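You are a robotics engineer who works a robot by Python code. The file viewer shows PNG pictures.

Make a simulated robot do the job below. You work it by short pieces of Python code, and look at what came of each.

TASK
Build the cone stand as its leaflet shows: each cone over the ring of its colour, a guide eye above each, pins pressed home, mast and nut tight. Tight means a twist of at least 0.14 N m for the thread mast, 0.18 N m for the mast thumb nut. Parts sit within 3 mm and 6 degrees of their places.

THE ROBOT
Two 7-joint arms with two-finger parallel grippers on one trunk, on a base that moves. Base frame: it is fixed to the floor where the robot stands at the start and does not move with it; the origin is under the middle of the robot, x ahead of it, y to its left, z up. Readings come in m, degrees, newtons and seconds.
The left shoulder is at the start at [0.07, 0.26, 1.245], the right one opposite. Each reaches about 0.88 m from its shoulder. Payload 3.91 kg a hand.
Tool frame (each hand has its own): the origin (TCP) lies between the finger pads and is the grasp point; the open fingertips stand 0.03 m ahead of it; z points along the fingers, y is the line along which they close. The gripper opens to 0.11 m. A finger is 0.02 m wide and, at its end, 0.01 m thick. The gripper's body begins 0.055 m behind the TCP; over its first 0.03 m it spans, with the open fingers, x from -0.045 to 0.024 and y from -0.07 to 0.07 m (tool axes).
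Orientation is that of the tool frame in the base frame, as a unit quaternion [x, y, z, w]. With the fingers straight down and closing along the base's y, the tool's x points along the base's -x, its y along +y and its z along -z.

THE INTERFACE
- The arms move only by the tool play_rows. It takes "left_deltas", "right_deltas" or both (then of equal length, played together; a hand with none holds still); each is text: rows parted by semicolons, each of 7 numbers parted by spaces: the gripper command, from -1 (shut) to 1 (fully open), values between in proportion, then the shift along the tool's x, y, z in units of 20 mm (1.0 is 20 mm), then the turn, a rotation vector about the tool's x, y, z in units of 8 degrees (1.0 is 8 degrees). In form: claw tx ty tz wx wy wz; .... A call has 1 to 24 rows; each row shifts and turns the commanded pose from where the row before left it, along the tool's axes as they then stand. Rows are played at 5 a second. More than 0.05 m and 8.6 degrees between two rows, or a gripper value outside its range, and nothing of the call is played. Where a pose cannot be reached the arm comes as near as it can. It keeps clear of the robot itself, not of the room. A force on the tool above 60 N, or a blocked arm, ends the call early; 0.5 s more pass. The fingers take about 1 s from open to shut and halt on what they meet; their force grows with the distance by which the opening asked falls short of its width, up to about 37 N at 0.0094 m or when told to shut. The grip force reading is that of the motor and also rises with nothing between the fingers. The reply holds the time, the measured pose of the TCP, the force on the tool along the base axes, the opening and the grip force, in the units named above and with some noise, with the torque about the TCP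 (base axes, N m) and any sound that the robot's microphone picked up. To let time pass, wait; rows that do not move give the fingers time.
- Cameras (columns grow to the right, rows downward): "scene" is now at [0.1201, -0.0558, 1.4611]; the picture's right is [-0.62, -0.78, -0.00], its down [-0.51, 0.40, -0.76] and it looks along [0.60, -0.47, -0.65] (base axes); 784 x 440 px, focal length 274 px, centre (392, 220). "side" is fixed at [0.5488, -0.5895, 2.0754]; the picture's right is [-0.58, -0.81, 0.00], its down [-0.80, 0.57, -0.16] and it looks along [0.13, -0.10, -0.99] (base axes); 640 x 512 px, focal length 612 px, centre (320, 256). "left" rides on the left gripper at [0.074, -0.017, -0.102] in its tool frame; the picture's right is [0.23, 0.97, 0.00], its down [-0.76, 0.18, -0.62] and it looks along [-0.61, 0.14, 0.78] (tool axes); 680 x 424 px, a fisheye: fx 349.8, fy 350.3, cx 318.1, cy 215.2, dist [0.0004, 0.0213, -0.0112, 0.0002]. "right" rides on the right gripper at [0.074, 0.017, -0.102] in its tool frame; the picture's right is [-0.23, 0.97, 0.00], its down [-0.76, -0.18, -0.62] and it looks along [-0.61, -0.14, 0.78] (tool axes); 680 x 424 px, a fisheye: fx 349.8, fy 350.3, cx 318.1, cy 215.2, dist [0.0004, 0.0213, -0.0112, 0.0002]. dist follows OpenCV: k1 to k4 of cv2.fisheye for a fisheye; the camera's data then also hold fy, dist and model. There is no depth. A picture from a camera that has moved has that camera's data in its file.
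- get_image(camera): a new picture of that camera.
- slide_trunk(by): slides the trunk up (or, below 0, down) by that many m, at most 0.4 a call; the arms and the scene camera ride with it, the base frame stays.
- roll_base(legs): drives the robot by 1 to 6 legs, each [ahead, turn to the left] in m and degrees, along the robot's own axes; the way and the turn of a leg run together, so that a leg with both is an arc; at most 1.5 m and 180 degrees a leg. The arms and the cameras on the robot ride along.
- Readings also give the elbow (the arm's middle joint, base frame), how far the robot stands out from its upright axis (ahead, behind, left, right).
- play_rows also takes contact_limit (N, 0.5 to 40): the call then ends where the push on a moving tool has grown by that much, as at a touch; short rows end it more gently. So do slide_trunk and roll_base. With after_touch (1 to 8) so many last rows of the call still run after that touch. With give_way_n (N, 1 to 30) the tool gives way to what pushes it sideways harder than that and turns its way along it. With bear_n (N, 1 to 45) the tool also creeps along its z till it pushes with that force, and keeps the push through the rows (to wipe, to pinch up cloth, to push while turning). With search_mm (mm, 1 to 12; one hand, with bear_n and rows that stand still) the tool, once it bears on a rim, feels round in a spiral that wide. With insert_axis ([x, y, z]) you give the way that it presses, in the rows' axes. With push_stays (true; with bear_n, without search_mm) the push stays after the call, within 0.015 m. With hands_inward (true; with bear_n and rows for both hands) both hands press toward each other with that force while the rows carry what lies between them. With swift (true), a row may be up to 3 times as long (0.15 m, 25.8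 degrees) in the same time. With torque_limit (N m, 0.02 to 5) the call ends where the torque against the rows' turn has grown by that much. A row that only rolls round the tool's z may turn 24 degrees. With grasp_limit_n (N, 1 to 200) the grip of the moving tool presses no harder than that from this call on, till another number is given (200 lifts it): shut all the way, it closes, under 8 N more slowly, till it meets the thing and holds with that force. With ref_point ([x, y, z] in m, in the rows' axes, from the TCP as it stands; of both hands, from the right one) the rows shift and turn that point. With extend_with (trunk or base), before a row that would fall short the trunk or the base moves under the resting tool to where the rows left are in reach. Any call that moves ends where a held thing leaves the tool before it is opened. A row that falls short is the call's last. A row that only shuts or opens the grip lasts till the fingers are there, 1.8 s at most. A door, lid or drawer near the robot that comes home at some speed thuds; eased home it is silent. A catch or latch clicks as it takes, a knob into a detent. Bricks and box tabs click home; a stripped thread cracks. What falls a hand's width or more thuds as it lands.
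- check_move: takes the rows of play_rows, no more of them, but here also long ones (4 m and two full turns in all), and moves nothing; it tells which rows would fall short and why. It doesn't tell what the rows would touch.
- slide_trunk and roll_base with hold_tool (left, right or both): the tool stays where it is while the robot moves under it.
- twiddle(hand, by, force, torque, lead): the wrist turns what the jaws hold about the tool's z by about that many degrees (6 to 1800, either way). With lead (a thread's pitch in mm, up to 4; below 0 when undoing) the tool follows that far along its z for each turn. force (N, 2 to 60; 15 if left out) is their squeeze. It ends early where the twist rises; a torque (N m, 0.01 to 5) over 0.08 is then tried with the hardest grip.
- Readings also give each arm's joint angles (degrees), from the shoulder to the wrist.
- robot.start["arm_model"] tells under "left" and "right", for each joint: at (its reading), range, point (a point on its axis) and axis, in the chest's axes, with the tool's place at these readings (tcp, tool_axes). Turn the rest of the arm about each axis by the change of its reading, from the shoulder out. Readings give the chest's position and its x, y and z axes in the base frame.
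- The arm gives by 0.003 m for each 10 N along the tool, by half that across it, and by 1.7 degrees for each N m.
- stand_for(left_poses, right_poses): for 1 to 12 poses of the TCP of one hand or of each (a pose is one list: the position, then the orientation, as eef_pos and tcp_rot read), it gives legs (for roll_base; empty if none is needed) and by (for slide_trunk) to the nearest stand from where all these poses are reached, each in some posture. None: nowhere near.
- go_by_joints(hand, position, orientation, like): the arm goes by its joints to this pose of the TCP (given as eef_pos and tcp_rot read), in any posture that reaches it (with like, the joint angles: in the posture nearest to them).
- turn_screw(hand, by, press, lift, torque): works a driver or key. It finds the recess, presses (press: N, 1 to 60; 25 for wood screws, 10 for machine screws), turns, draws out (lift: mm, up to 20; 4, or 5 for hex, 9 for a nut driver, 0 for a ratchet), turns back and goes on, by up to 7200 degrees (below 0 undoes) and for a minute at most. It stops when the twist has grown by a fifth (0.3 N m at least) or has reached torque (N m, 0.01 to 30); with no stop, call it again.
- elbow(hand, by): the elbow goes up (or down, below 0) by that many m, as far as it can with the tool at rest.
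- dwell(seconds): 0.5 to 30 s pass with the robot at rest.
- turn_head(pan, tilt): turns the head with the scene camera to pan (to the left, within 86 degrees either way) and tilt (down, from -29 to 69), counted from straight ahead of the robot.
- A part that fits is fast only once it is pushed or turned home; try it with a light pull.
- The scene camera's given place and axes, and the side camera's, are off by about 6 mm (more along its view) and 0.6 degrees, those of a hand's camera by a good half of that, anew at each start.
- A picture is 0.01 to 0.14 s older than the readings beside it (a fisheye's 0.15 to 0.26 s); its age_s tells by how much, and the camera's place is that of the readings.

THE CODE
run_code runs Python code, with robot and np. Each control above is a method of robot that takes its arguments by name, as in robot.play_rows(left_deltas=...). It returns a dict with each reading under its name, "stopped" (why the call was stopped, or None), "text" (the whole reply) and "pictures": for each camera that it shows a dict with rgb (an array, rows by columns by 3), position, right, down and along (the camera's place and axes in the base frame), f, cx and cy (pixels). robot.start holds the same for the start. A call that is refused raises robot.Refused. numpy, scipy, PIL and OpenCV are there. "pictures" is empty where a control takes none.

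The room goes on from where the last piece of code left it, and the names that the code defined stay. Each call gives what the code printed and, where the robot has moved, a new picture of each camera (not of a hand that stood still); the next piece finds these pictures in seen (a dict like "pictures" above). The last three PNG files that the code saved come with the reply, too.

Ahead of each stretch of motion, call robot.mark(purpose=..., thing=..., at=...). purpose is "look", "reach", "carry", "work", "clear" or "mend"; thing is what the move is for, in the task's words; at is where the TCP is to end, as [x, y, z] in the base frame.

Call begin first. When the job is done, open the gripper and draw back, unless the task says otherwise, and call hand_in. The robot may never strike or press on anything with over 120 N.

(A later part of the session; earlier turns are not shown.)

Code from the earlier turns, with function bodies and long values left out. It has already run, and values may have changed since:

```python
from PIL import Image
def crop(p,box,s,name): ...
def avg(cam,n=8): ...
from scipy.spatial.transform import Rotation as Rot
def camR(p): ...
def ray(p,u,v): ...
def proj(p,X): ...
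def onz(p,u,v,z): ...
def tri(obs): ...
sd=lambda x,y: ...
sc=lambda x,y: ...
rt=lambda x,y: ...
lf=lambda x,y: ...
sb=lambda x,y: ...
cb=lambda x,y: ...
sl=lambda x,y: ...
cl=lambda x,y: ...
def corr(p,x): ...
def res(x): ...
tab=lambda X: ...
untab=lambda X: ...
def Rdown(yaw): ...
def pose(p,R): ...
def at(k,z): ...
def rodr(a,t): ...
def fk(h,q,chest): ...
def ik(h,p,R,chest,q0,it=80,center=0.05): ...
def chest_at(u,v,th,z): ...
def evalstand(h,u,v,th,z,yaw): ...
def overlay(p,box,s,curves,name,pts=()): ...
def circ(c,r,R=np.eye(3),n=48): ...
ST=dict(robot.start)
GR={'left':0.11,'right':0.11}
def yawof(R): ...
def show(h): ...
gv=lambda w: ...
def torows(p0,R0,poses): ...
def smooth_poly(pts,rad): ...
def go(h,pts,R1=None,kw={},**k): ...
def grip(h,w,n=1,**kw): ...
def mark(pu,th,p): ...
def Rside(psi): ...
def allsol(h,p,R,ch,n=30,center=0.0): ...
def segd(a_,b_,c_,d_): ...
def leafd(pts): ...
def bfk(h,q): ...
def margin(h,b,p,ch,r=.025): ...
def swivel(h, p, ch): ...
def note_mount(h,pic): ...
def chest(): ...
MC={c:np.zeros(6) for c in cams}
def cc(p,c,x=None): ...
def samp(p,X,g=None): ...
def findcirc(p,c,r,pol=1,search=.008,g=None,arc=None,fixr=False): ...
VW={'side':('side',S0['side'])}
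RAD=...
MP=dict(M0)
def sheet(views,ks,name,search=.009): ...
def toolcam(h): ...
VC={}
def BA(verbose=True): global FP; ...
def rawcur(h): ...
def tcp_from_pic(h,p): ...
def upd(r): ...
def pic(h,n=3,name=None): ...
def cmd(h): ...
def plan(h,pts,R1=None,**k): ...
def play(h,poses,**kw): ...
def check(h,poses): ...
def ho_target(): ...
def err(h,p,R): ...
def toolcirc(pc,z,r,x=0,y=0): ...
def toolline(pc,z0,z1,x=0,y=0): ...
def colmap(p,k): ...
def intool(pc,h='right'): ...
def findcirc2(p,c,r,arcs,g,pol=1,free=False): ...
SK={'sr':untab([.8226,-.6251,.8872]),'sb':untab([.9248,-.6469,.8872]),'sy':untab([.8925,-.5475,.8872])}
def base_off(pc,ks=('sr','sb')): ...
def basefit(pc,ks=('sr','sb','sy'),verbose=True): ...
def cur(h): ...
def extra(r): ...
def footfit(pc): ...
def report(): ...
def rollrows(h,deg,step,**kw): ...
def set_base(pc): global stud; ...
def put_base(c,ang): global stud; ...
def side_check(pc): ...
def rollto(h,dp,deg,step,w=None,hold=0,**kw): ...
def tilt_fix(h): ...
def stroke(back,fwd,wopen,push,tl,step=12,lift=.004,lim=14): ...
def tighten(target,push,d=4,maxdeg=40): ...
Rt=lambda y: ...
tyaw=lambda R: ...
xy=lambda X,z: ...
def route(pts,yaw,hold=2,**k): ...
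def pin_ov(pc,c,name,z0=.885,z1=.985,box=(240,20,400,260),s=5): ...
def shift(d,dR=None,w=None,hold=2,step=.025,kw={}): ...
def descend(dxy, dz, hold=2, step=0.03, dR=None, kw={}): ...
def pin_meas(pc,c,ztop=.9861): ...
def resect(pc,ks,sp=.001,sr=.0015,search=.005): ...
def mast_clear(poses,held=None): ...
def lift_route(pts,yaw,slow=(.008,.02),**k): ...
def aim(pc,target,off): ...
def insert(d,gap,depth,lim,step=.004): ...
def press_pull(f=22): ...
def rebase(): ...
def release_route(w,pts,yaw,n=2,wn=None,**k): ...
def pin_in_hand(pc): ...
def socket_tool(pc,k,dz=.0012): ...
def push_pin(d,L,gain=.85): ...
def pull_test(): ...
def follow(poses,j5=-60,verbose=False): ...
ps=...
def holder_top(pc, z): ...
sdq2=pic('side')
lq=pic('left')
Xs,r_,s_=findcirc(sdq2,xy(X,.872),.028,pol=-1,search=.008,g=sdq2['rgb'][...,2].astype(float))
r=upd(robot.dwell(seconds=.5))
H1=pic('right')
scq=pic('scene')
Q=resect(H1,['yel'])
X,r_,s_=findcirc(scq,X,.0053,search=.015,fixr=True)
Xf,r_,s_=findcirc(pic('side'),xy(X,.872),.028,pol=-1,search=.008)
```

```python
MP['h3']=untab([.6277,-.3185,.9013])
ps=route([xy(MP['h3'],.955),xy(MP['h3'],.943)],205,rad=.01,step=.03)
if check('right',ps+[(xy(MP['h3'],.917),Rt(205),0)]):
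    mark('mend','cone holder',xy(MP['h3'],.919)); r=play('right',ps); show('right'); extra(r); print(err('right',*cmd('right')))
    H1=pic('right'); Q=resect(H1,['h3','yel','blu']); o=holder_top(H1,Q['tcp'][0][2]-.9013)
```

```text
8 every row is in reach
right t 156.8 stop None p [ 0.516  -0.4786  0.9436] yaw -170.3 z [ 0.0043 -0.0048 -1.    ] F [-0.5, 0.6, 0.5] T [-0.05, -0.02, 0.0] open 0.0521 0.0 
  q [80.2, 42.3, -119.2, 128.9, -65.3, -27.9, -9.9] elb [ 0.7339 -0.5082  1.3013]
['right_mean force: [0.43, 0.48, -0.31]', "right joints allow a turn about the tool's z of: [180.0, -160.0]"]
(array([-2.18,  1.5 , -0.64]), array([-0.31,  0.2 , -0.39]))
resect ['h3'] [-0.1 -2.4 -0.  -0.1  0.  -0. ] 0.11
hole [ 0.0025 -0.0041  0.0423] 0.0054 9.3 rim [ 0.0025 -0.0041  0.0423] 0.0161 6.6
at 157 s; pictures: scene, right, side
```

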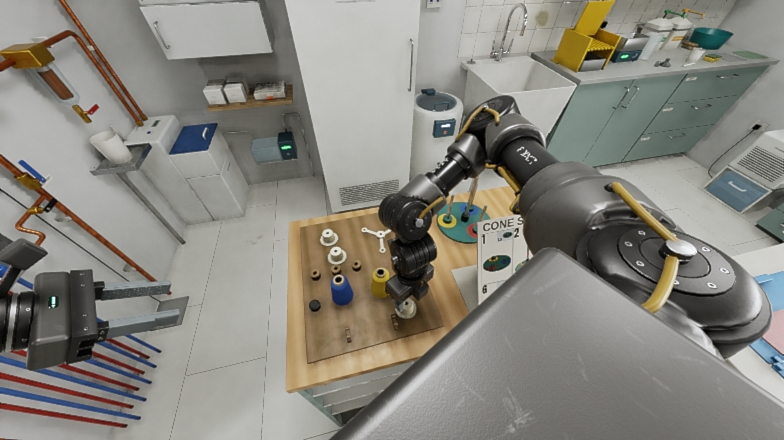

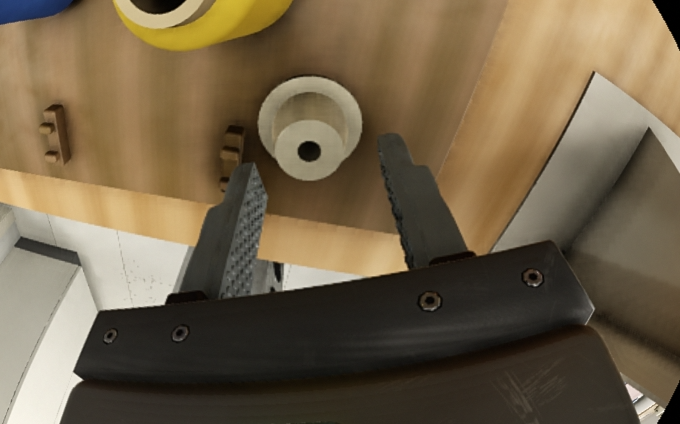

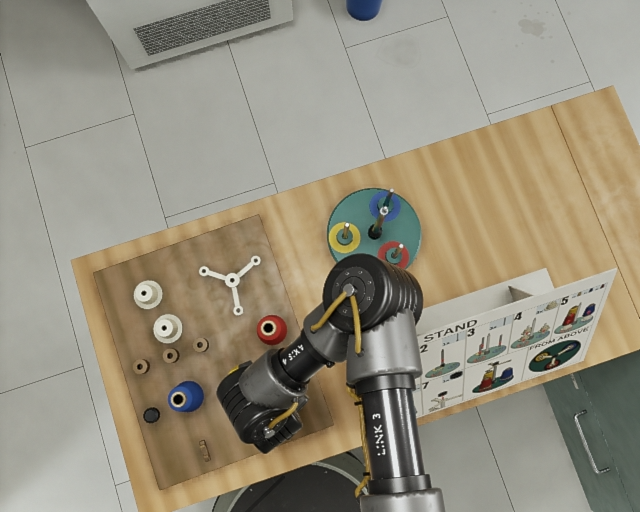

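```python
crop(H1,(200,100,290,210),10,'a.png')
p,R=H1['tcp']; print('holder',tab(p+R@o))
q1=cc(VW['R2'][1],'right',MC['right']+VC['R2']); crop(q1,(485,80,530,135),16,'b.png')
for z in [.88,.885,.89]: print(z,[np.round(tab(onz(H1,*uv,z)),4) for uv in [(229,159),(224,188)]])
```

```text
holder [ 0.6271 -0.3162  0.9013]
0.88 [array([ 0.6034, -0.2757,  0.88  ]), array([ 0.5836, -0.2741,  0.88  ])]
0.885 [array([ 0.6064, -0.2765,  0.885 ]), array([ 0.5872, -0.275 ,  0.885 ])]
0.89 [array([ 0.6093, -0.2774,  0.89  ]), array([ 0.5907, -0.2758,  0.89  ])]
at 157 s; pictures: a.png, b.png
```

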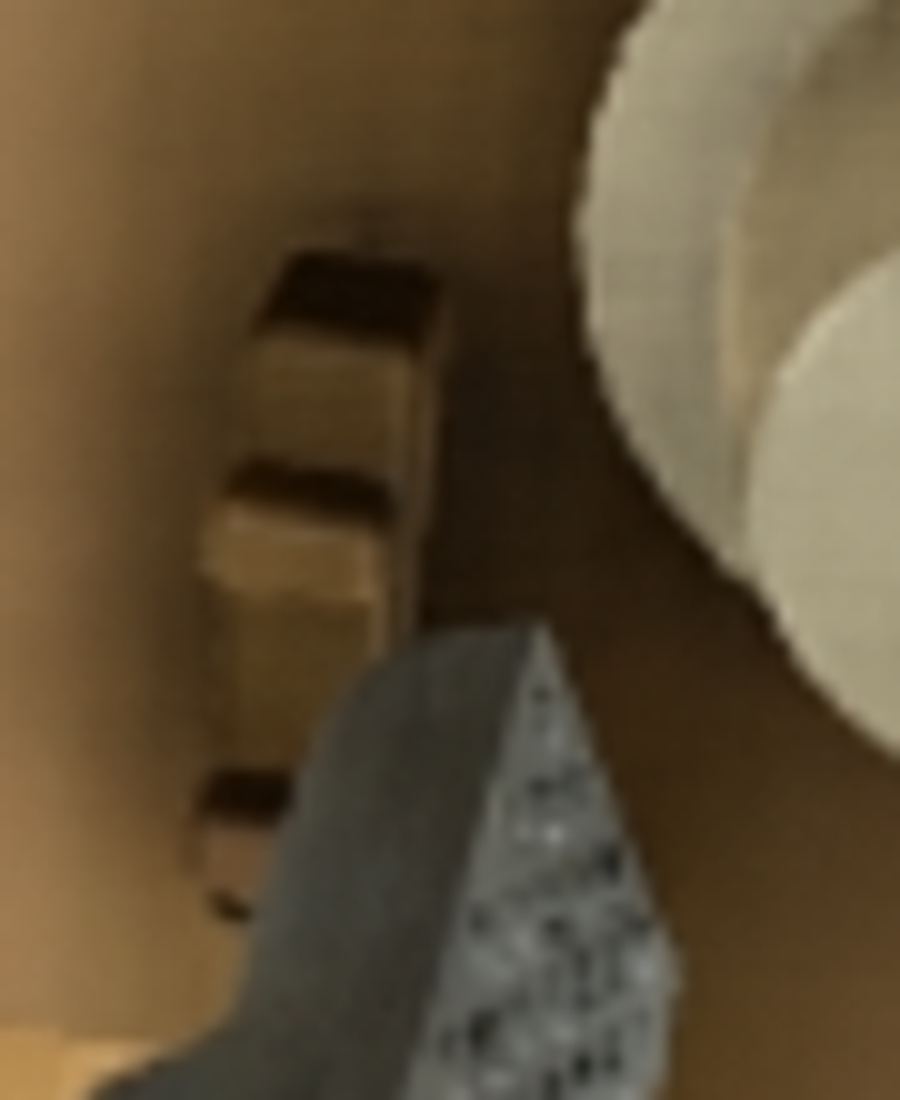

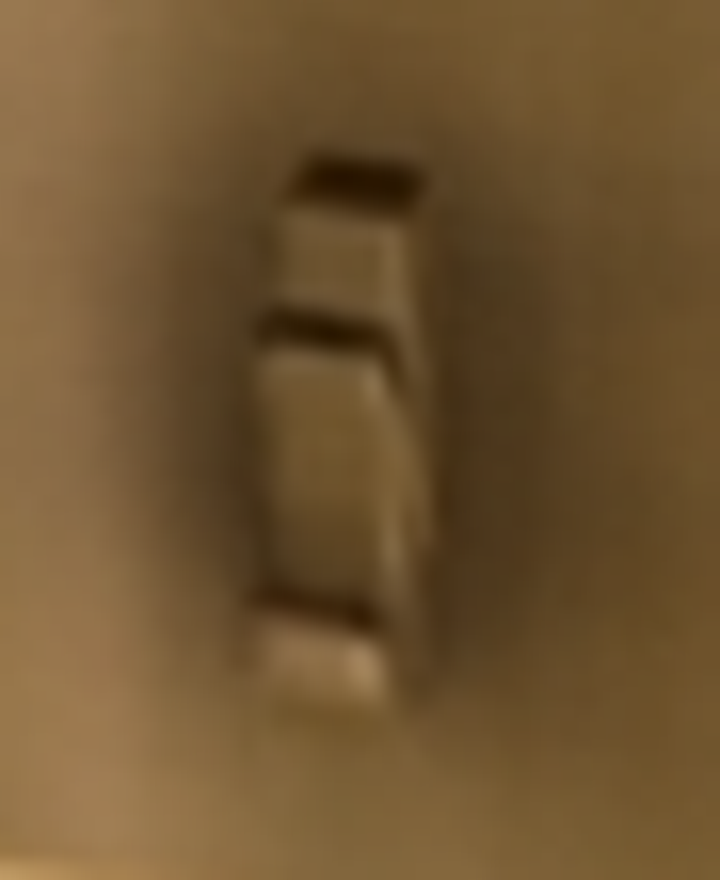

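```python
GR['right']=.044
mark('reach','cone holder',p+R@o+[0,0,.018])
descend((R@o)*.9,o[2]-.018,hold=1,dR=tilt_fix('right')*.7,step=.015); show('right')
o2=holder_top(pic('right'),cur('right')[0][2]-.9013)
if np.abs(o2[:2]).max()<.003:
    r=grip('right',0.0,grasp_limit_n=18); show('right'); extra(r)
    zh=cur('right')[0][2]-.9013; H2=pic('right'); oh=holder_top(H2,zh)
```

```text
right t 157.7 stop None p [ 0.518  -0.4761  0.9202] yaw -170.3 z [-0.0025  0.0005 -1.    ] F [-0.3, 0.7, 0.3] T [-0.01, 0.02, -0.02] open 0.0439 0.1 
  q [76.7, 41.7, -119.0, 124.6, -62.8, -28.8, -13.9] elb [ 0.7312 -0.5063  1.2847]
hole [-0.0011 -0.0002  0.0189] 0.0055 8.2 rim [-0.0011 -0.0002  0.0189] 0.01615 6.4
right t 158.7 stop None p [ 0.5184 -0.4759  0.9201] yaw -170.3 z [-0.0027  0.0016 -1.    ] F [0.2, 0.8, 1.1] T [0.0, -0.02, 0.03] open 0.0348 16.1 
  q [76.7, 41.7, -119.0, 124.6, -62.7, -28.8, -14.0] elb [ 0.7312 -0.5063  1.2847]
['right_mean force: [-0.11, -0.22, 0.06]', "right joints allow a turn about the tool's z of: [180.0, -160.0]"]
hole [-0.0011 -0.0001  0.0188] 0.0055 8.0 rim [-0.001  -0.0002  0.0188] 0.01608 5.9
at 159 s; pictures: scene, right, side
```

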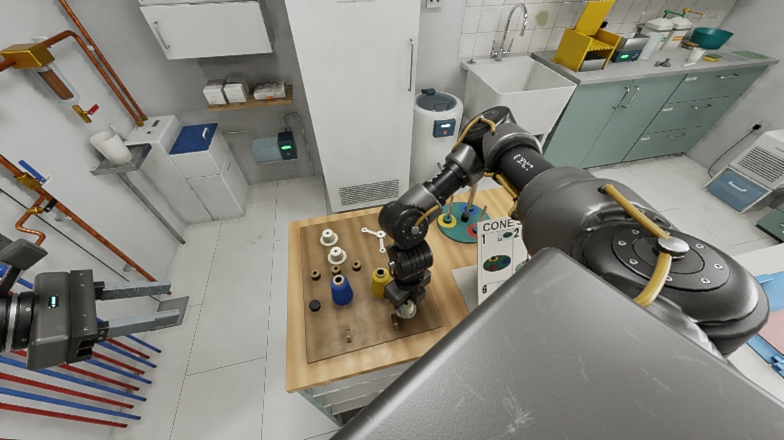

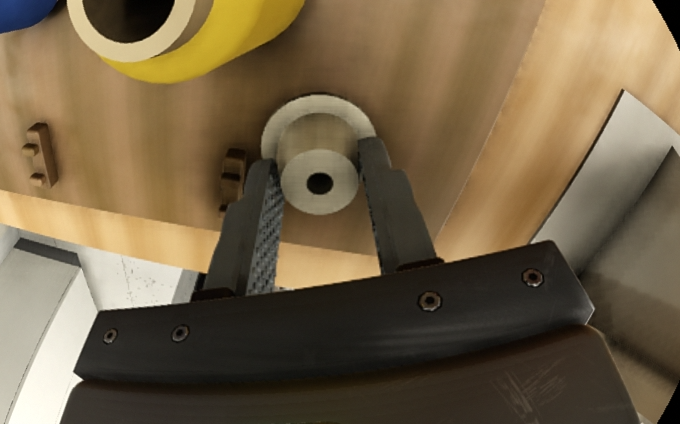

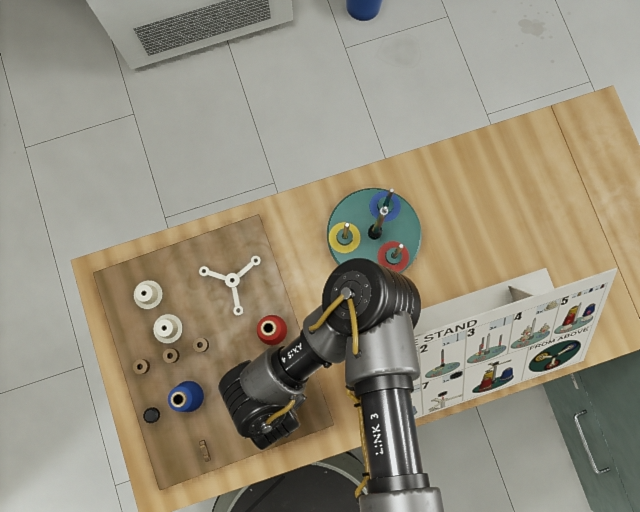

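```python
put_base((.8791,-.6068),78.0)
p,R=cmd('right')
ps=lift_route([xy(p,1.06),untab([.86,-.43,1.09]),xy(SK['sy'],1.075),xy(SK['sy'],1.056)],218,slow=(.01,),rad=[.035,.08,.015],hold=3,rot=(.3,.8))
print(mast_clear(ps,(.029,.055)))
def cone_clear(poses,held,ks=('red','yel','blu')):
    m=1
    for (p0,R0,_),(p1,R1,_) in zip(poses[:-1],poses[1:]):
        for t in np.linspace(0,1,6):
            p=p0+(p1-p0)*t
            for k in ks: m=min(m,np.hypot(max(0,np.linalg.norm((p-MP[k])[:2])-.028-held[0]),max(0,p[2]-held[1]-.963)))
    return round(m,4)
print(cone_clear(ps,(.029,.055)))
def holder_pose(pc,zh):
    q=intool(pc); g=q['rgb'].astype(float).min(2); X=holder_top(pc,zh)
    Y,r_,s_=findcirc(q,X+[0,0,.0293],.028,pol=-1,search=.004,g=g,arc=(-45,65),fixr=True); print('flange',Y,round(s_,1)); return X,Y
holder_pose(H2,zh)
if check('right',ps) and min(mast_clear(ps,(.029,.055)))>.006:
    mark('carry','cone holder',xy(SK['sy'],.943)); r=play('right',ps); show('right'); extra(r)
    H3=pic('right'); X,Y=holder_pose(H3,zh); d=aim(H3,xy(socket_tool(H3,'sy'),.994),Y+[0,0,.006]); set_base(H3); aim(H3,xy(SK['sy'],.994),Y+[0,0,.006])
```

```text
(np.float64(0.0263), np.float64(0.024))
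0.0274
hole [-0.0011 -0.0001  0.0188] 0.0055 8.0 rim [-0.001  -0.0002  0.0188] 0.01608 5.9
flange [-0.0007 -0.0001  0.0481] 9.4
18 every row is in reach
right t 162.4 stop None p [ 0.7084 -0.7671  1.0575] yaw -157.3 z [ 0.0004 -0.0033 -1.    ] F [0.5, 0.2, 0.5] T [0.0, 0.0, 0.01] open 0.0348 15.9 
  q [104.6, 62.3, -126.7, 77.0, -68.3, 11.6, -90.6] elb [ 0.6812 -0.626   1.4017]
['right_mean force: [0.39, -0.37, -0.14]', "right joints allow a turn about the tool's z of: [270.0, -80.0]"]
hole [-0.0011 -0.0002  0.0188] 0.0054 9.1 rim [-0.0008 -0.0002  0.0188] 0.01609 4.7
flange [0.0008 0.0002 0.0481] 8.4
sy 44 [ 0.8921 -0.5474  0.8732] 0.0311 0.28
aim [ 1.7 -1.  -9.4]
base ['sb', 'sy'] [ 0.8795 -0.6064  0.8843] sy angle 77.8 scale 1.0075 tool [-0.0452  0.0401  0.1734]
aim [ 1.5 -1.6 -9.4]
at 162 s; pictures: scene, right, side
```

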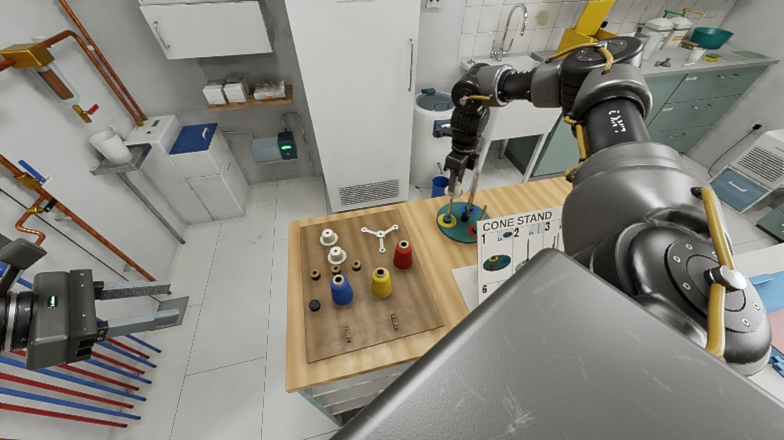

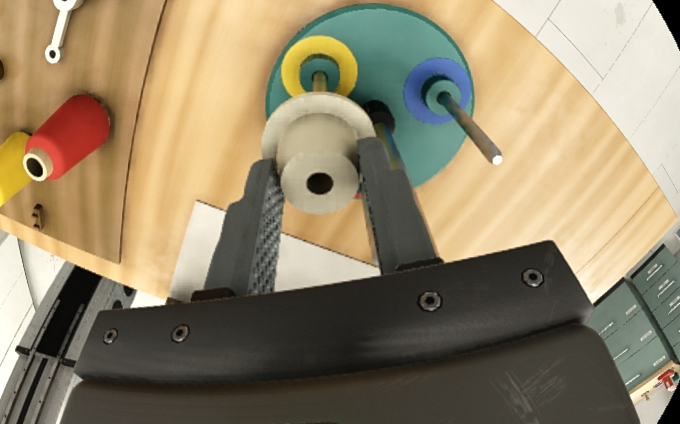

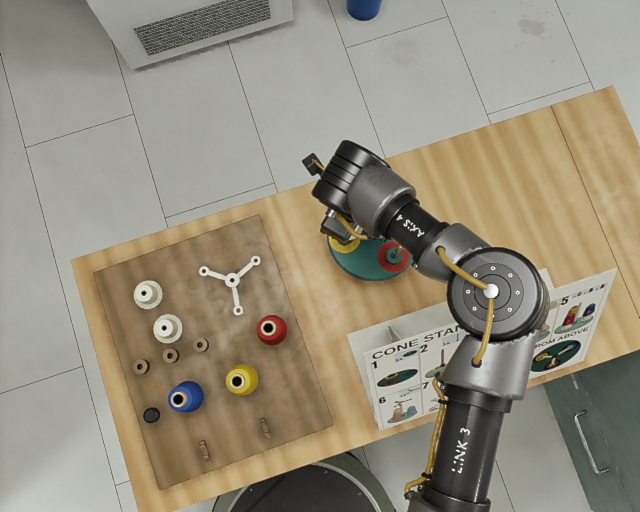

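```python
Xp,r_,s_=findcirc(H3,xy(SK['sb'],.994),.003,pol=-1,search=.004,fixr=True); print('blue pin top',tab(Xp-SK['sb'])*1000,s_)
d=aim(H3,xy(socket_tool(H3,'sy'),.994),X+[0,0,.0355])
def thread_on(d,first=.016,lim=4,gain=.85):
    p,R=cmd('right'); R2_=Rot.from_rotvec(tilt_fix('right')*.5).as_matrix()@R
    p=p+R[:,2]*.054+np.r_[d[:2]*gain,0]-R2_[:,2]*.054; gap=-d[2]
    zs=[gap*.25,gap*.65]+list(np.arange(gap,gap+first+1e-6,.004))
    r=play('right',[(p-[0,0,z],R2_,0) for z in zs],contact_limit=lim); show('right'); extra(r); return r
mark('carry','cone holder',xy(SK['sy'],.943))
r=thread_on(d,.044)
H4=pic('right'); X4=holder_top(H4,zh); d=aim(H4,xy(socket_tool(H4,'sy'),.888),X+[0,0,.0355])
```

```text
blue pin top [ -0.2754  -0.1211 106.8   ] 8.666882025018838
sy 44 [ 0.8921 -0.5474  0.8732] 0.0311 0.28
aim [ 3.4 -0.2 -9.2]
right t 164.6 stop stopped in row 8 (right hand): the force on the tool changed by as much as was asked; the commanded pose now lies on the row's line, as far along as the tool got p [ 0.7114 -0.7701  1.0337] yaw -157.2 z [-0.0061  0.0049 -1.    ] F [-1.6, 2.7, -1.4] T [0.12, 0.07, -0.02] open 0.0348 16.4 
  q [98.1, 61.7, -122.0, 73.1, -67.3, 11.2, -93.0] elb [ 0.6878 -0.6231  1.3816]
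["right joints allow a turn about the tool's z of: [270.0, -80.0]", "stopped in row 8 (right hand): the force on the tool changed by as much as was asked; the commanded pose now lies on the row's line, as far along as the tool got"]
hole [-0.0011 -0.0002  0.0188] 0.0054 9.3 rim [-0.001  -0.0003  0.0188] 0.01614 5.1
sy 40 [ 0.8921 -0.5477  0.8732] 0.0311 0.26
aim [  0.3   1.2 -91.4]
at 165 s; pictures: scene, right, side
```

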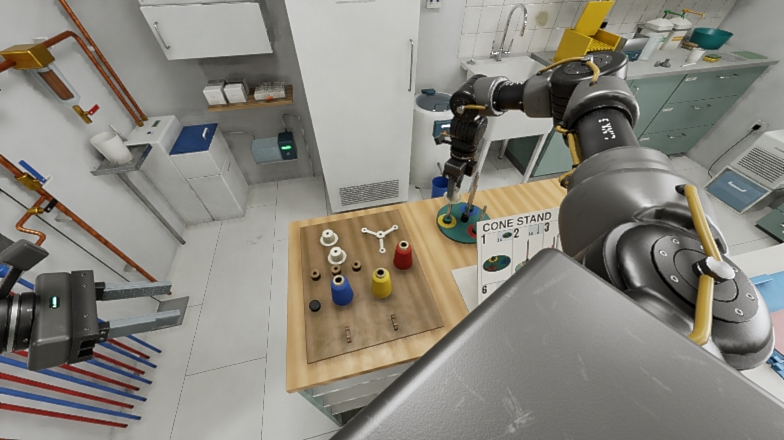

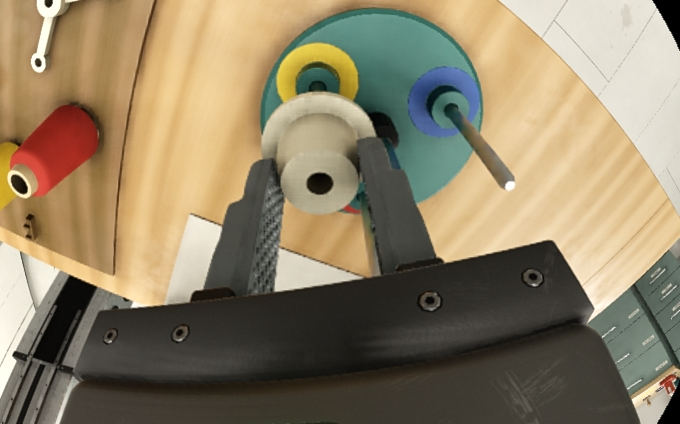

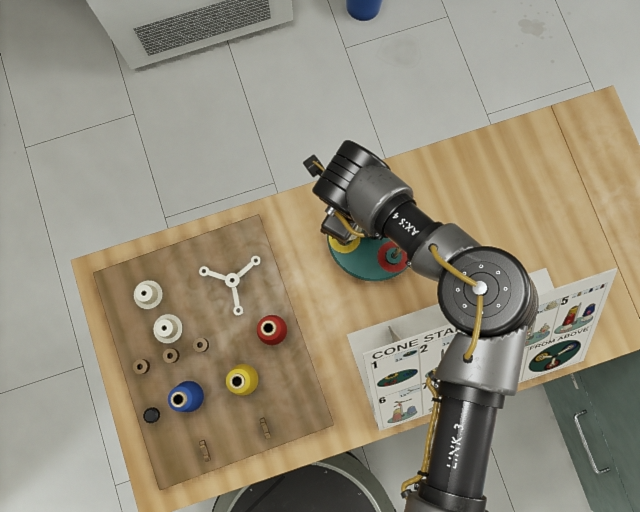

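```python
def slide_down(zt,lim=5,tries=4):
    for i in range(tries):
        p,R=cmd('right'); Fm=np.array(ST['right_wrist_force']); z=cur('right')[0][2]
        R2_=Rot.from_rotvec(tilt_fix('right')*.3).as_matrix()@R
        p=p+R[:,2]*.04-R2_[:,2]*.04+(np.r_[Fm[:2]*.0004,0] if np.linalg.norm(Fm[:2])>1.2 else 0)
        zs=np.arange(.003,z-zt+.009,.005)
        r=play('right',[(p-[0,0,s],R2_,0) for s in zs],contact_limit=lim); show('right'); extra(r)
        if cur('right')[0][2]<zt+.003 or not r['stopped'] or z-cur('right')[0][2]<.002: break
    return r
r=slide_down(.942)
H5=pic('right'); crop(H5,(220,40,430,300),5,'a.png'); crop(pic('scene'),(425,170,505,250),10,'b.png')
```

```text
right t 168.0 stop stopped in row 15 (right hand): the force on the tool changed by as much as was asked; the commanded pose now lies on the row's line, as far along as the tool got p [ 0.7108 -0.769   0.9739] yaw -157.2 z [ 0.0012  0.0038 -1.    ] F [-0.5, 0.9, -0.9] T [0.1, 0.02, 0.0] open 0.0348 16.3 
  q [89.0, 59.7, -121.4, 69.5, -59.2, 10.4, -92.6] elb [ 0.6916 -0.6136  1.3486]
["right joints allow a turn about the tool's z of: [280.0, -90.0]", "stopped in row 15 (right hand): the force on the tool changed by as much as was asked; the commanded pose now lies on the row's line, as far along as the tool got"]
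right t 169.9 stop stopped in row 7 (right hand): the force on the tool changed by as much as was asked; the commanded pose now lies on the row's line, as far along as the tool got p [ 0.7111 -0.7685  0.9504] yaw -157.3 z [-0.0012  0.0039 -1.    ] F [-2.0, 2.3, -1.7] T [0.1, 0.07, -0.01] open 0.0348 16.3 
  q [85.4, 58.2, -121.1, 66.7, -56.3, 11.1, -93.0] elb [ 0.6961 -0.6028  1.3367]
["right joints allow a turn about the tool's z of: [280.0, -90.0]", "stopped in row 7 (right hand): the force on the tool changed by as much as was asked; the commanded pose now lies on the row's line, as far along as the tool got"]
right t 171.3 stop stopped in row 3 (right hand): the force on the tool changed by as much as was asked; the commanded pose now lies on the row's line, as far along as the tool got p [ 0.7108 -0.7691  0.9417] yaw -157.3 z [ 0.002  0.003 -1.   ] F [-0.9, 0.2, -0.7] T [0.0, -0.02, 0.01] open 0.0348 15.9 
  q [84.1, 57.9, -121.0, 66.1, -55.2, 10.9, -92.8] elb [ 0.6984 -0.6064  1.3322]
["right joints allow a turn about the tool's z of: [280.0, -90.0]", "stopped in row 3 (right hand): the force on the tool changed by as much as was asked; the commanded pose now lies on the row's line, as far along as the tool got"]
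at 171 s; pictures: scene, right, side, a.png, b.png
```

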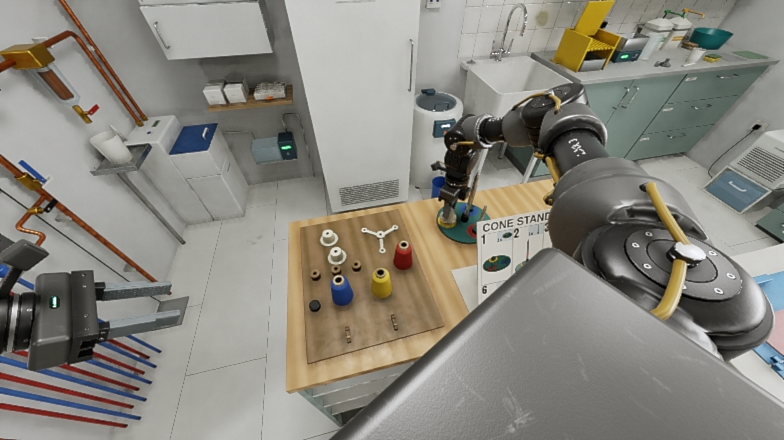

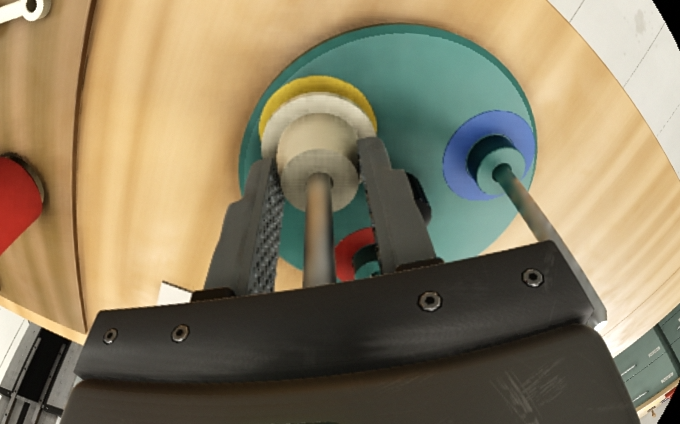

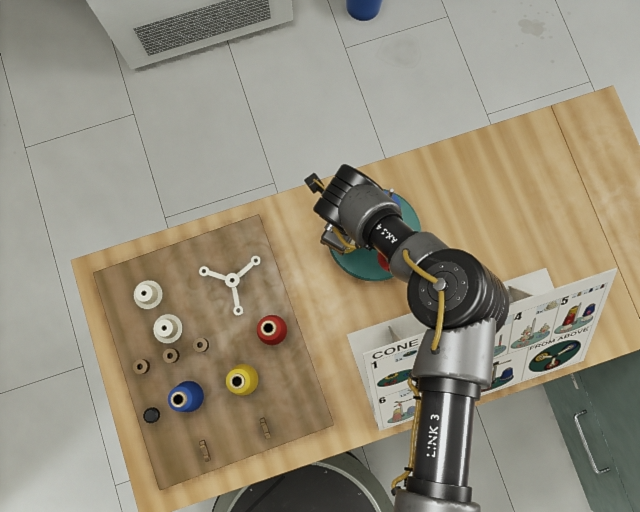

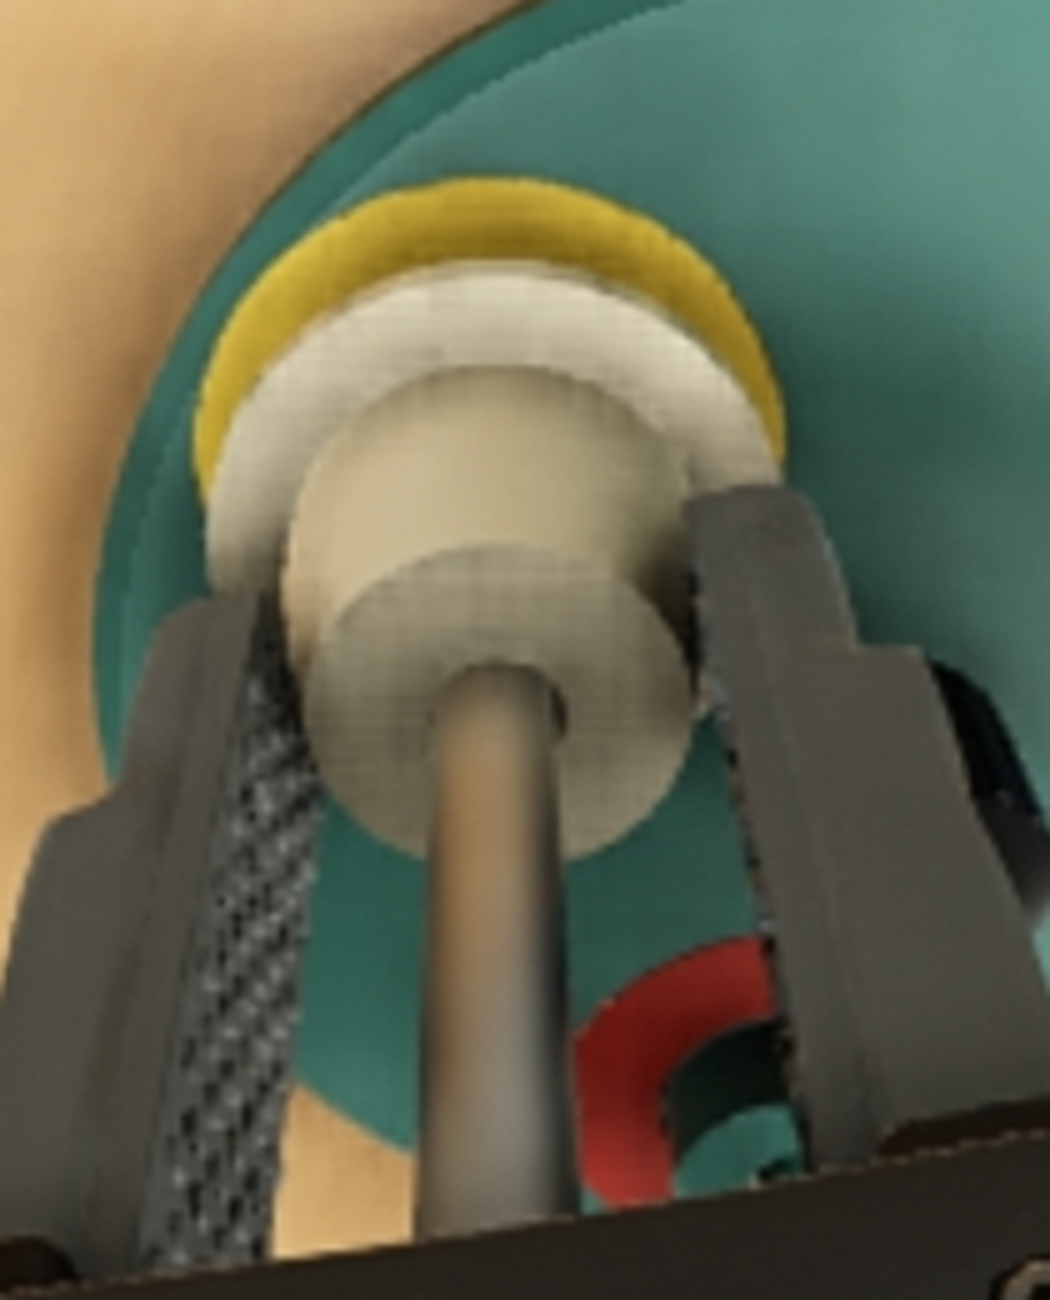

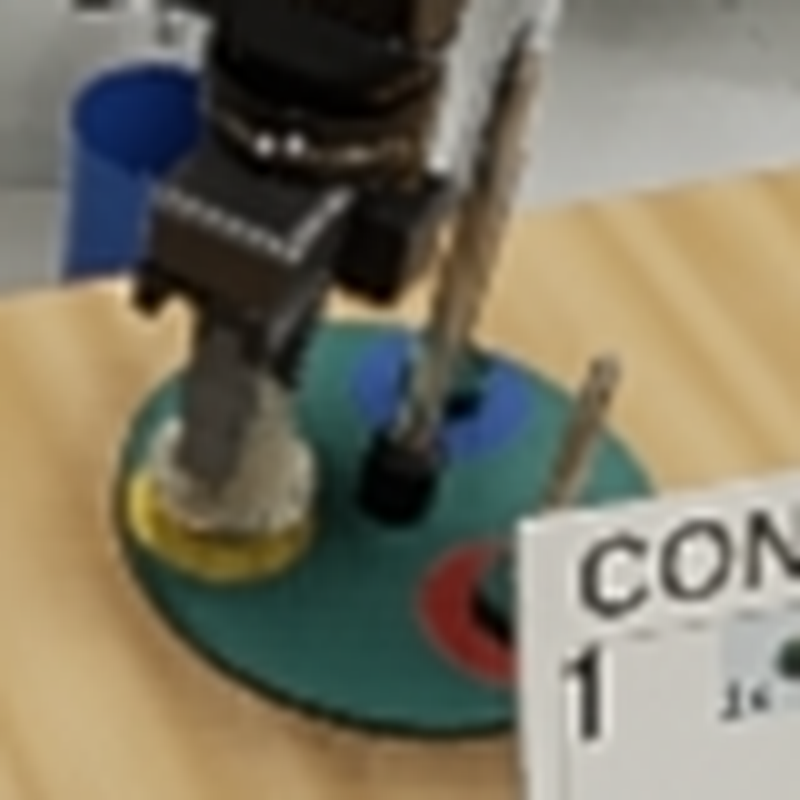

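```python
def where(ks):
    q=pic('scene')
    for k in ks:
        Y,r_,s_=findcirc(q,MP[k],RAD[k],fixr=True); print(k,np.round(tab(Y-MP[k])*1000,1)[:2],round(s_,1),end='; ')
    print()
where(['h1','h2','red','yel','blu','g0'])
rebase(); p,R=cmd('right')
ps=release_route(.048,[xy(p,1.06),untab([.88,-.42,1.065]),xy(MP['h2'],1.02),xy(MP['h2'],.945)],170,rad=[.02,.06,.05],rot=(.3,.88))
print(mast_clear(ps),cone_clear(ps,(.045,.03)))
if check('right',ps+[(xy(MP['h2'],.917),Rt(170),0)]):
    mark('reach','cone holder',xy(MP['h2'],.919)); r=play('right',ps); show('right'); extra(r); print(err('right',*cmd('right')))
    H1=pic('right'); o=holder_top(H1,H1['tcp'][0][2]-.9013)
```

```text
h1 [-0.7  0.5] 10.7; h2 [-0.4  0.1] 11.6; red [-0.5  0.3] 9.5; yel [-0.5  0.3] 9.8; blu [-0.9  0.5] 10.5; g0 [-0.4  0.3] 10.5; 
(np.float64(0.0127), 1) 0.061
20 every row is in reach
right t 175.4 stop None p [ 0.7694 -0.3849  0.9444] yaw 154.2 z [ 0.0003 -0.0022 -1.    ] F [-0.1, 0.4, 0.2] T [0.01, 0.03, 0.03] open 0.0479 0.1 
  q [83.0, 18.1, -114.1, 66.3, -63.4, 4.0, -6.3] elb [ 0.7439 -0.3488  1.3113]
['right_mean force: [0.34, 0.13, -0.16]', "right joints allow a turn about the tool's z of: [190.0, -180.0]"]
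(array([ 3.39, -1.  ,  0.6 ]), array([-0.1 ,  0.07,  0.03]))
hole [-0.004   0.0001  0.0431] 0.0054 9.1 rim [-0.0039  0.0005  0.0431] 0.01635 5.3
at 175 s; pictures: scene, right, side
```

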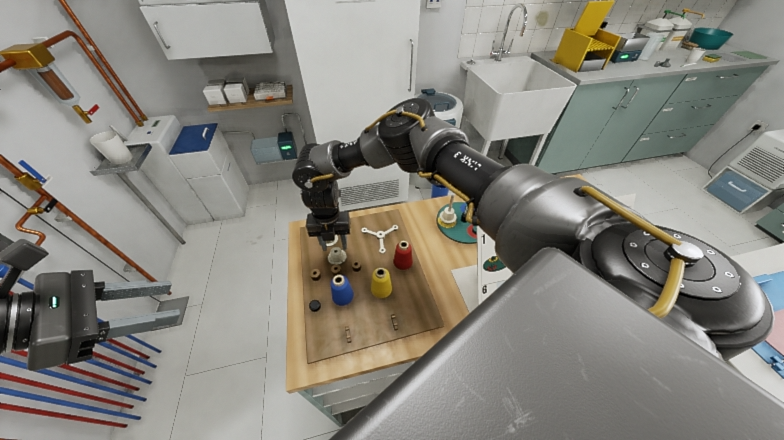

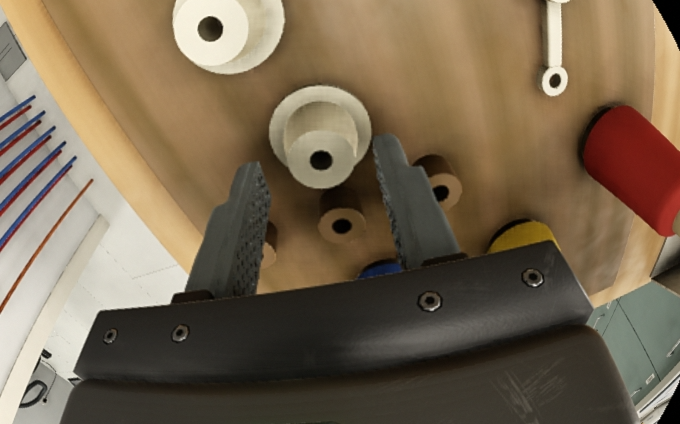

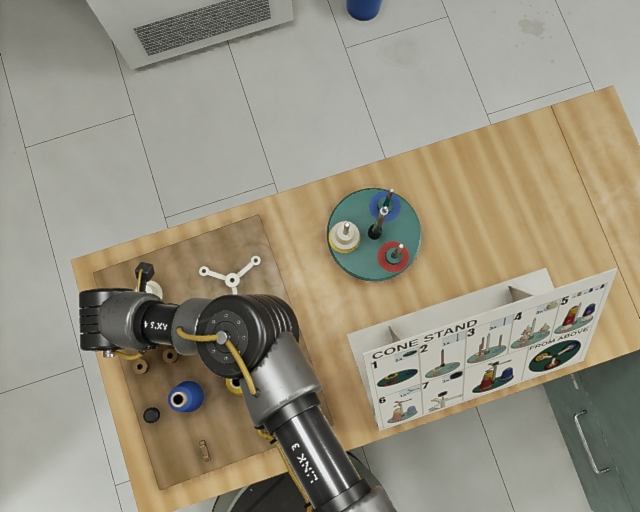

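```python
def take_holder(o,pc):
    global zh
    R=pc['tcp'][1]; descend((R@o)*.8,o[2]-.0185,hold=1,dR=tilt_fix('right')*.5,step=.015)
    o2=holder_top(pic('right'),cur('right')[0][2]-.9013)
    if np.abs(o2[:2]).max()>.003: return False
    r=grip('right',0.0,grasp_limit_n=18); show('right'); extra(r); zh=cur('right')[0][2]-.9013
    return .032<ST['right_opening']<.037
if take_holder(o,H1):
    p,R=cmd('right')
    ps=lift_route([xy(p,1.05),untab([.835,-.33,1.07]),untab([.805,-.52,1.075]),xy(SK['sr'],1.075),xy(SK['sr'],1.055)],163,slow=(.01,),rad=[.06,.06,.06,.015],hold=3,rot=(.3,.8))
    print(mast_clear(ps,(.029,.055)),cone_clear(ps,(.029,.055)))
    if check('right',ps) and min(mast_clear(ps,(.029,.055)))>.006:
        mark('carry','cone holder',xy(SK['sr'],.942)); r=play('right',ps); show('right'); extra(r)
        H3=pic('right'); X=holder_top(H3,zh); d=aim(H3,xy(socket_tool(H3,'sr'),.994),X+[0,0,.0355])
```

```text
hole [ 0.001  -0.0011  0.0179] 0.0055 8.7 rim [ 0.001  -0.0011  0.0179] 0.01628 7.0
right t 177.7 stop None p [ 0.7644 -0.3838  0.9191] yaw 154.2 z [ 0.0005 -0.0021 -1.    ] F [-0.5, 0.1, 0.1] T [-0.02, 0.01, -0.02] open 0.0354 16.5 
  q [80.4, 17.3, -114.5, 64.4, -61.4, 2.9, -7.0] elb [ 0.7396 -0.3442  1.295 ]
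['right_mean force: [0.02, -0.05, -0.01]', "right joints allow a turn about the tool's z of: [190.0, -180.0]"]
(np.float64(0.0279), np.float64(0.0234)) 0.0516
20 every row is in reach
right t 181.8 stop None p [ 0.6224 -0.8239  1.0574] yaw 147.1 z [ 0.001  -0.0042 -1.    ] F [0.1, 0.6, 0.3] T [0.01, 0.03, -0.03] open 0.0354 16.5 
  q [107.7, 78.5, -123.2, 87.3, -74.4, 4.0, -41.4] elb [ 0.6077 -0.7018  1.3842]
['right_mean force: [0.19, -0.24, -0.3]', "right joints allow a turn about the tool's z of: [210.0, -130.0]"]
hole [ 0.0012 -0.0003  0.0178] 0.0055 8.3 rim [-0.0007 -0.0003  0.0178] 0.01649 1.4
sr 42 [ 0.8233 -0.626   0.8732] 0.0311 0.26
aim [ -0.3  -1.5 -10.1]
at 182 s; pictures: scene, right, side
```

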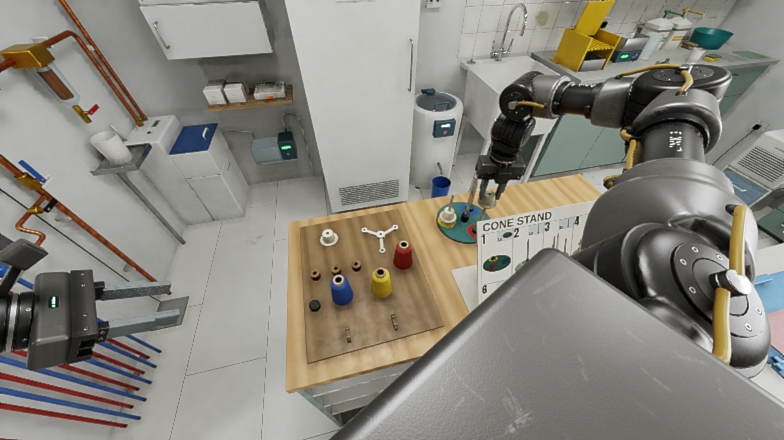

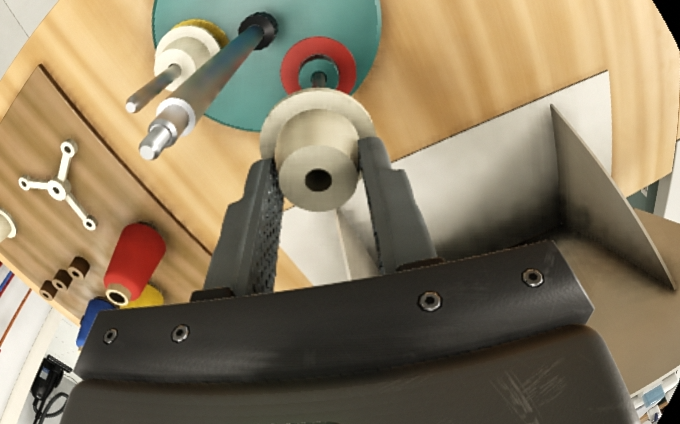

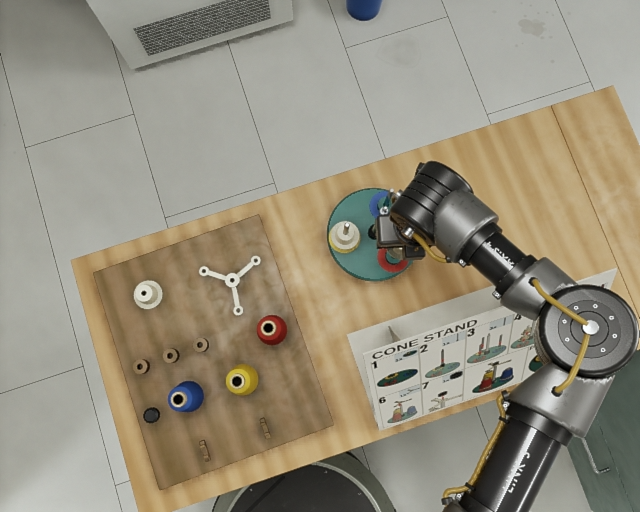

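```python
r=thread_on(d,.040,lim=6,gain=.7)
if cur('right')[0][2]<1.04:
    r=slide_down(zh+.923,lim=8)
H5=pic('right'); crop(H5,(220,40,430,300),4,'a.png')
```

```text
right t 184.9 stop None p [ 0.6219 -0.8243  1.0043] yaw 147.0 z [-0.0021 -0.0032 -1.    ] F [-1.9, 1.6, 0.9] T [0.01, 0.04, -0.05] open 0.0354 16.7 
  q [98.8, 76.4, -124.5, 84.5, -64.6, 4.4, -41.3] elb [ 0.6239 -0.6949  1.3673]
["right joints allow a turn about the tool's z of: [210.0, -130.0]"]
right t 188.5 stop stopped in row 14 (right hand): the force on the tool changed by as much as was asked; the commanded pose now lies on the row's line, as far along as the tool got p [ 0.621  -0.8247  0.9415] yaw 147.0 z [-0.0021 -0.0012 -1.    ] F [-0.7, 2.3, -0.6] T [0.13, 0.04, -0.02] open 0.035 15.9 
  q [87.2, 72.4, -125.2, 79.2, -52.6, 5.8, -40.8] elb [ 0.6371 -0.6775  1.3464]
["right joints allow a turn about the tool's z of: [220.0, -130.0]", "stopped in row 14 (right hand): the force on the tool changed by as much as was asked; the commanded pose now lies on the row's line, as far along as the tool got"]
at 188 s; pictures: scene, right, side, a.png
```

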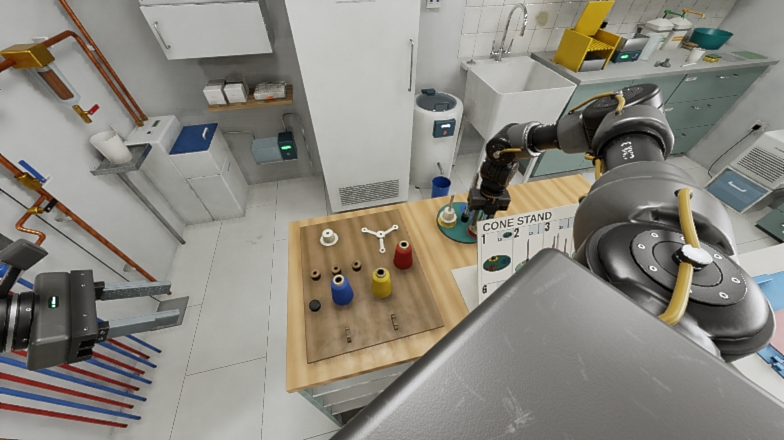

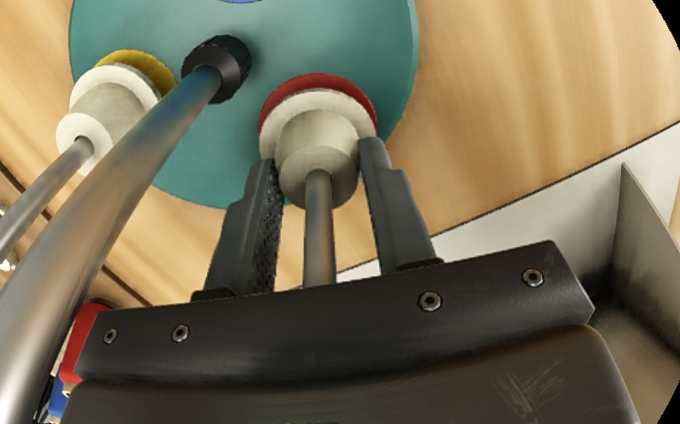

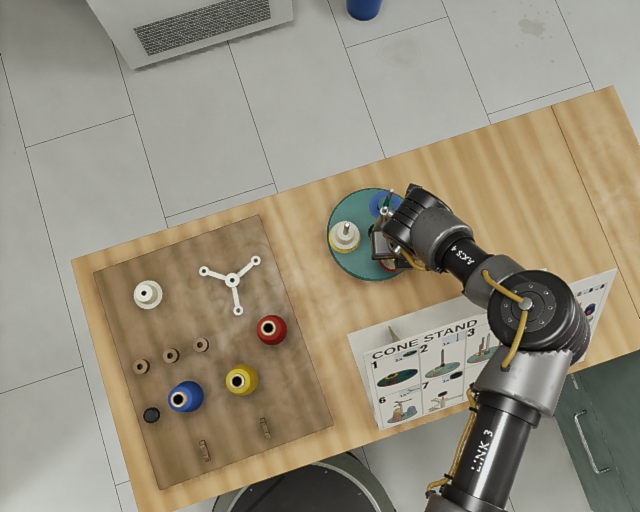

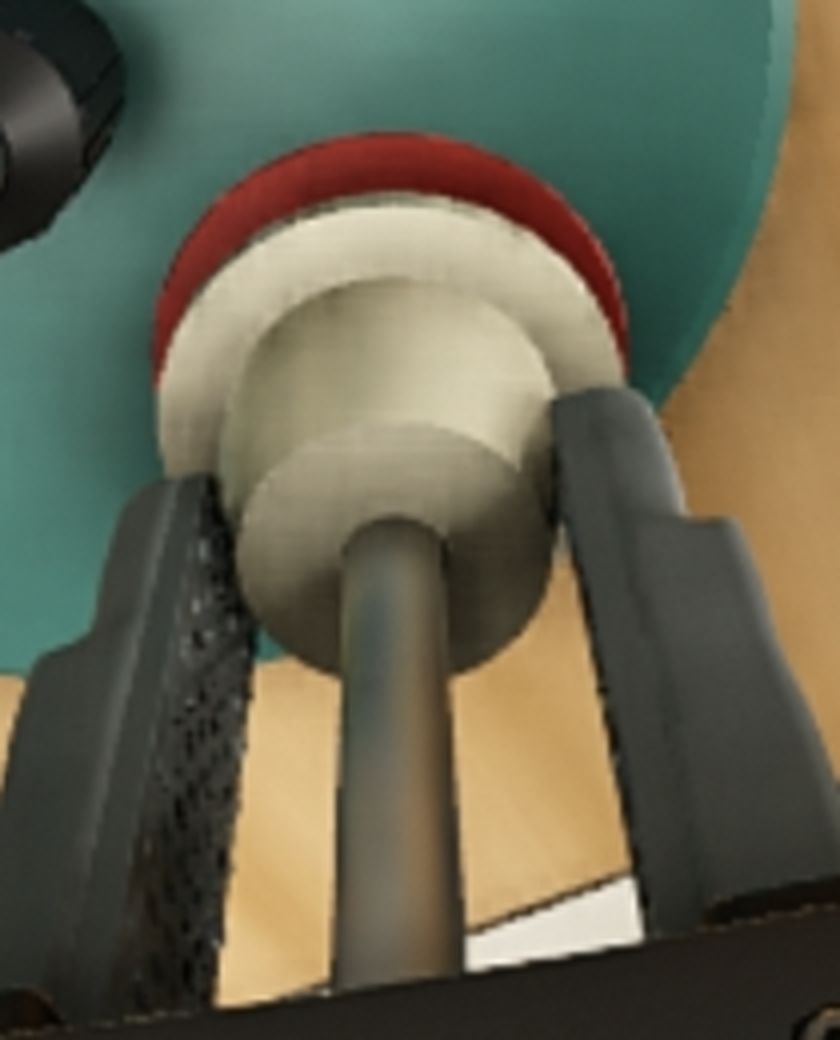

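```python
where(['h1','red','yel','blu','g0'])
rebase(); p,R=cmd('right')
ps=release_route(.048,[xy(p,1.075),untab([.805,-.52,1.075]),untab([.85,-.33,1.06]),xy(MP['h1'],1.0),xy(MP['h1'],.945)],155,rad=[.02,.05,.06,.04],rot=(.4,.88))
print(mast_clear(ps),cone_clear(ps,(.045,.03)))
if check('right',ps+[(xy(MP['h1'],.917),Rt(155),0)]) and mast_clear(ps)[0]>.006:
    mark('reach','cone holder',xy(MP['h1'],.919)); r=play('right',ps); show('right'); extra(r); print(err('right',*cmd('right')))
    H1=pic('right'); o=holder_top(H1,H1['tcp'][0][2]-.9013)
```

```text
h1 [-0.5 -0.4] 10.7; red [-0.4  0.4] 9.7; yel [-0.4  0.1] 9.8; blu [-0.6  0.4] 10.8; g0 [-0.6 -0.3] 10.1; 
(np.float64(0.016), 1) 0.064
23 every row is in reach
right t 193.4 stop None p [ 0.8475 -0.3887  0.9417] yaw 139.1 z [-0.0017 -0.0012 -1.    ] F [0.5, -0.1, 0.7] T [-0.04, -0.01, -0.01] open 0.0479 0.1 
  q [79.9, 1.6, -130.4, 25.1, -60.1, 30.4, -6.3] elb [ 0.7094 -0.2496  1.2882]
['right_mean force: [0.16, -0.06, 0.22]', "right joints allow a turn about the tool's z of: [180.0, -180.0]"]
(array([ 2.09, -2.89,  3.26]), array([-0.11, -0.03,  0.14]))
hole [-0.0014  0.0014  0.0404] 0.0054 9.0 rim [-0.001   0.0018  0.0404] 0.0163 4.7
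at 193 s; pictures: scene, right, side
```

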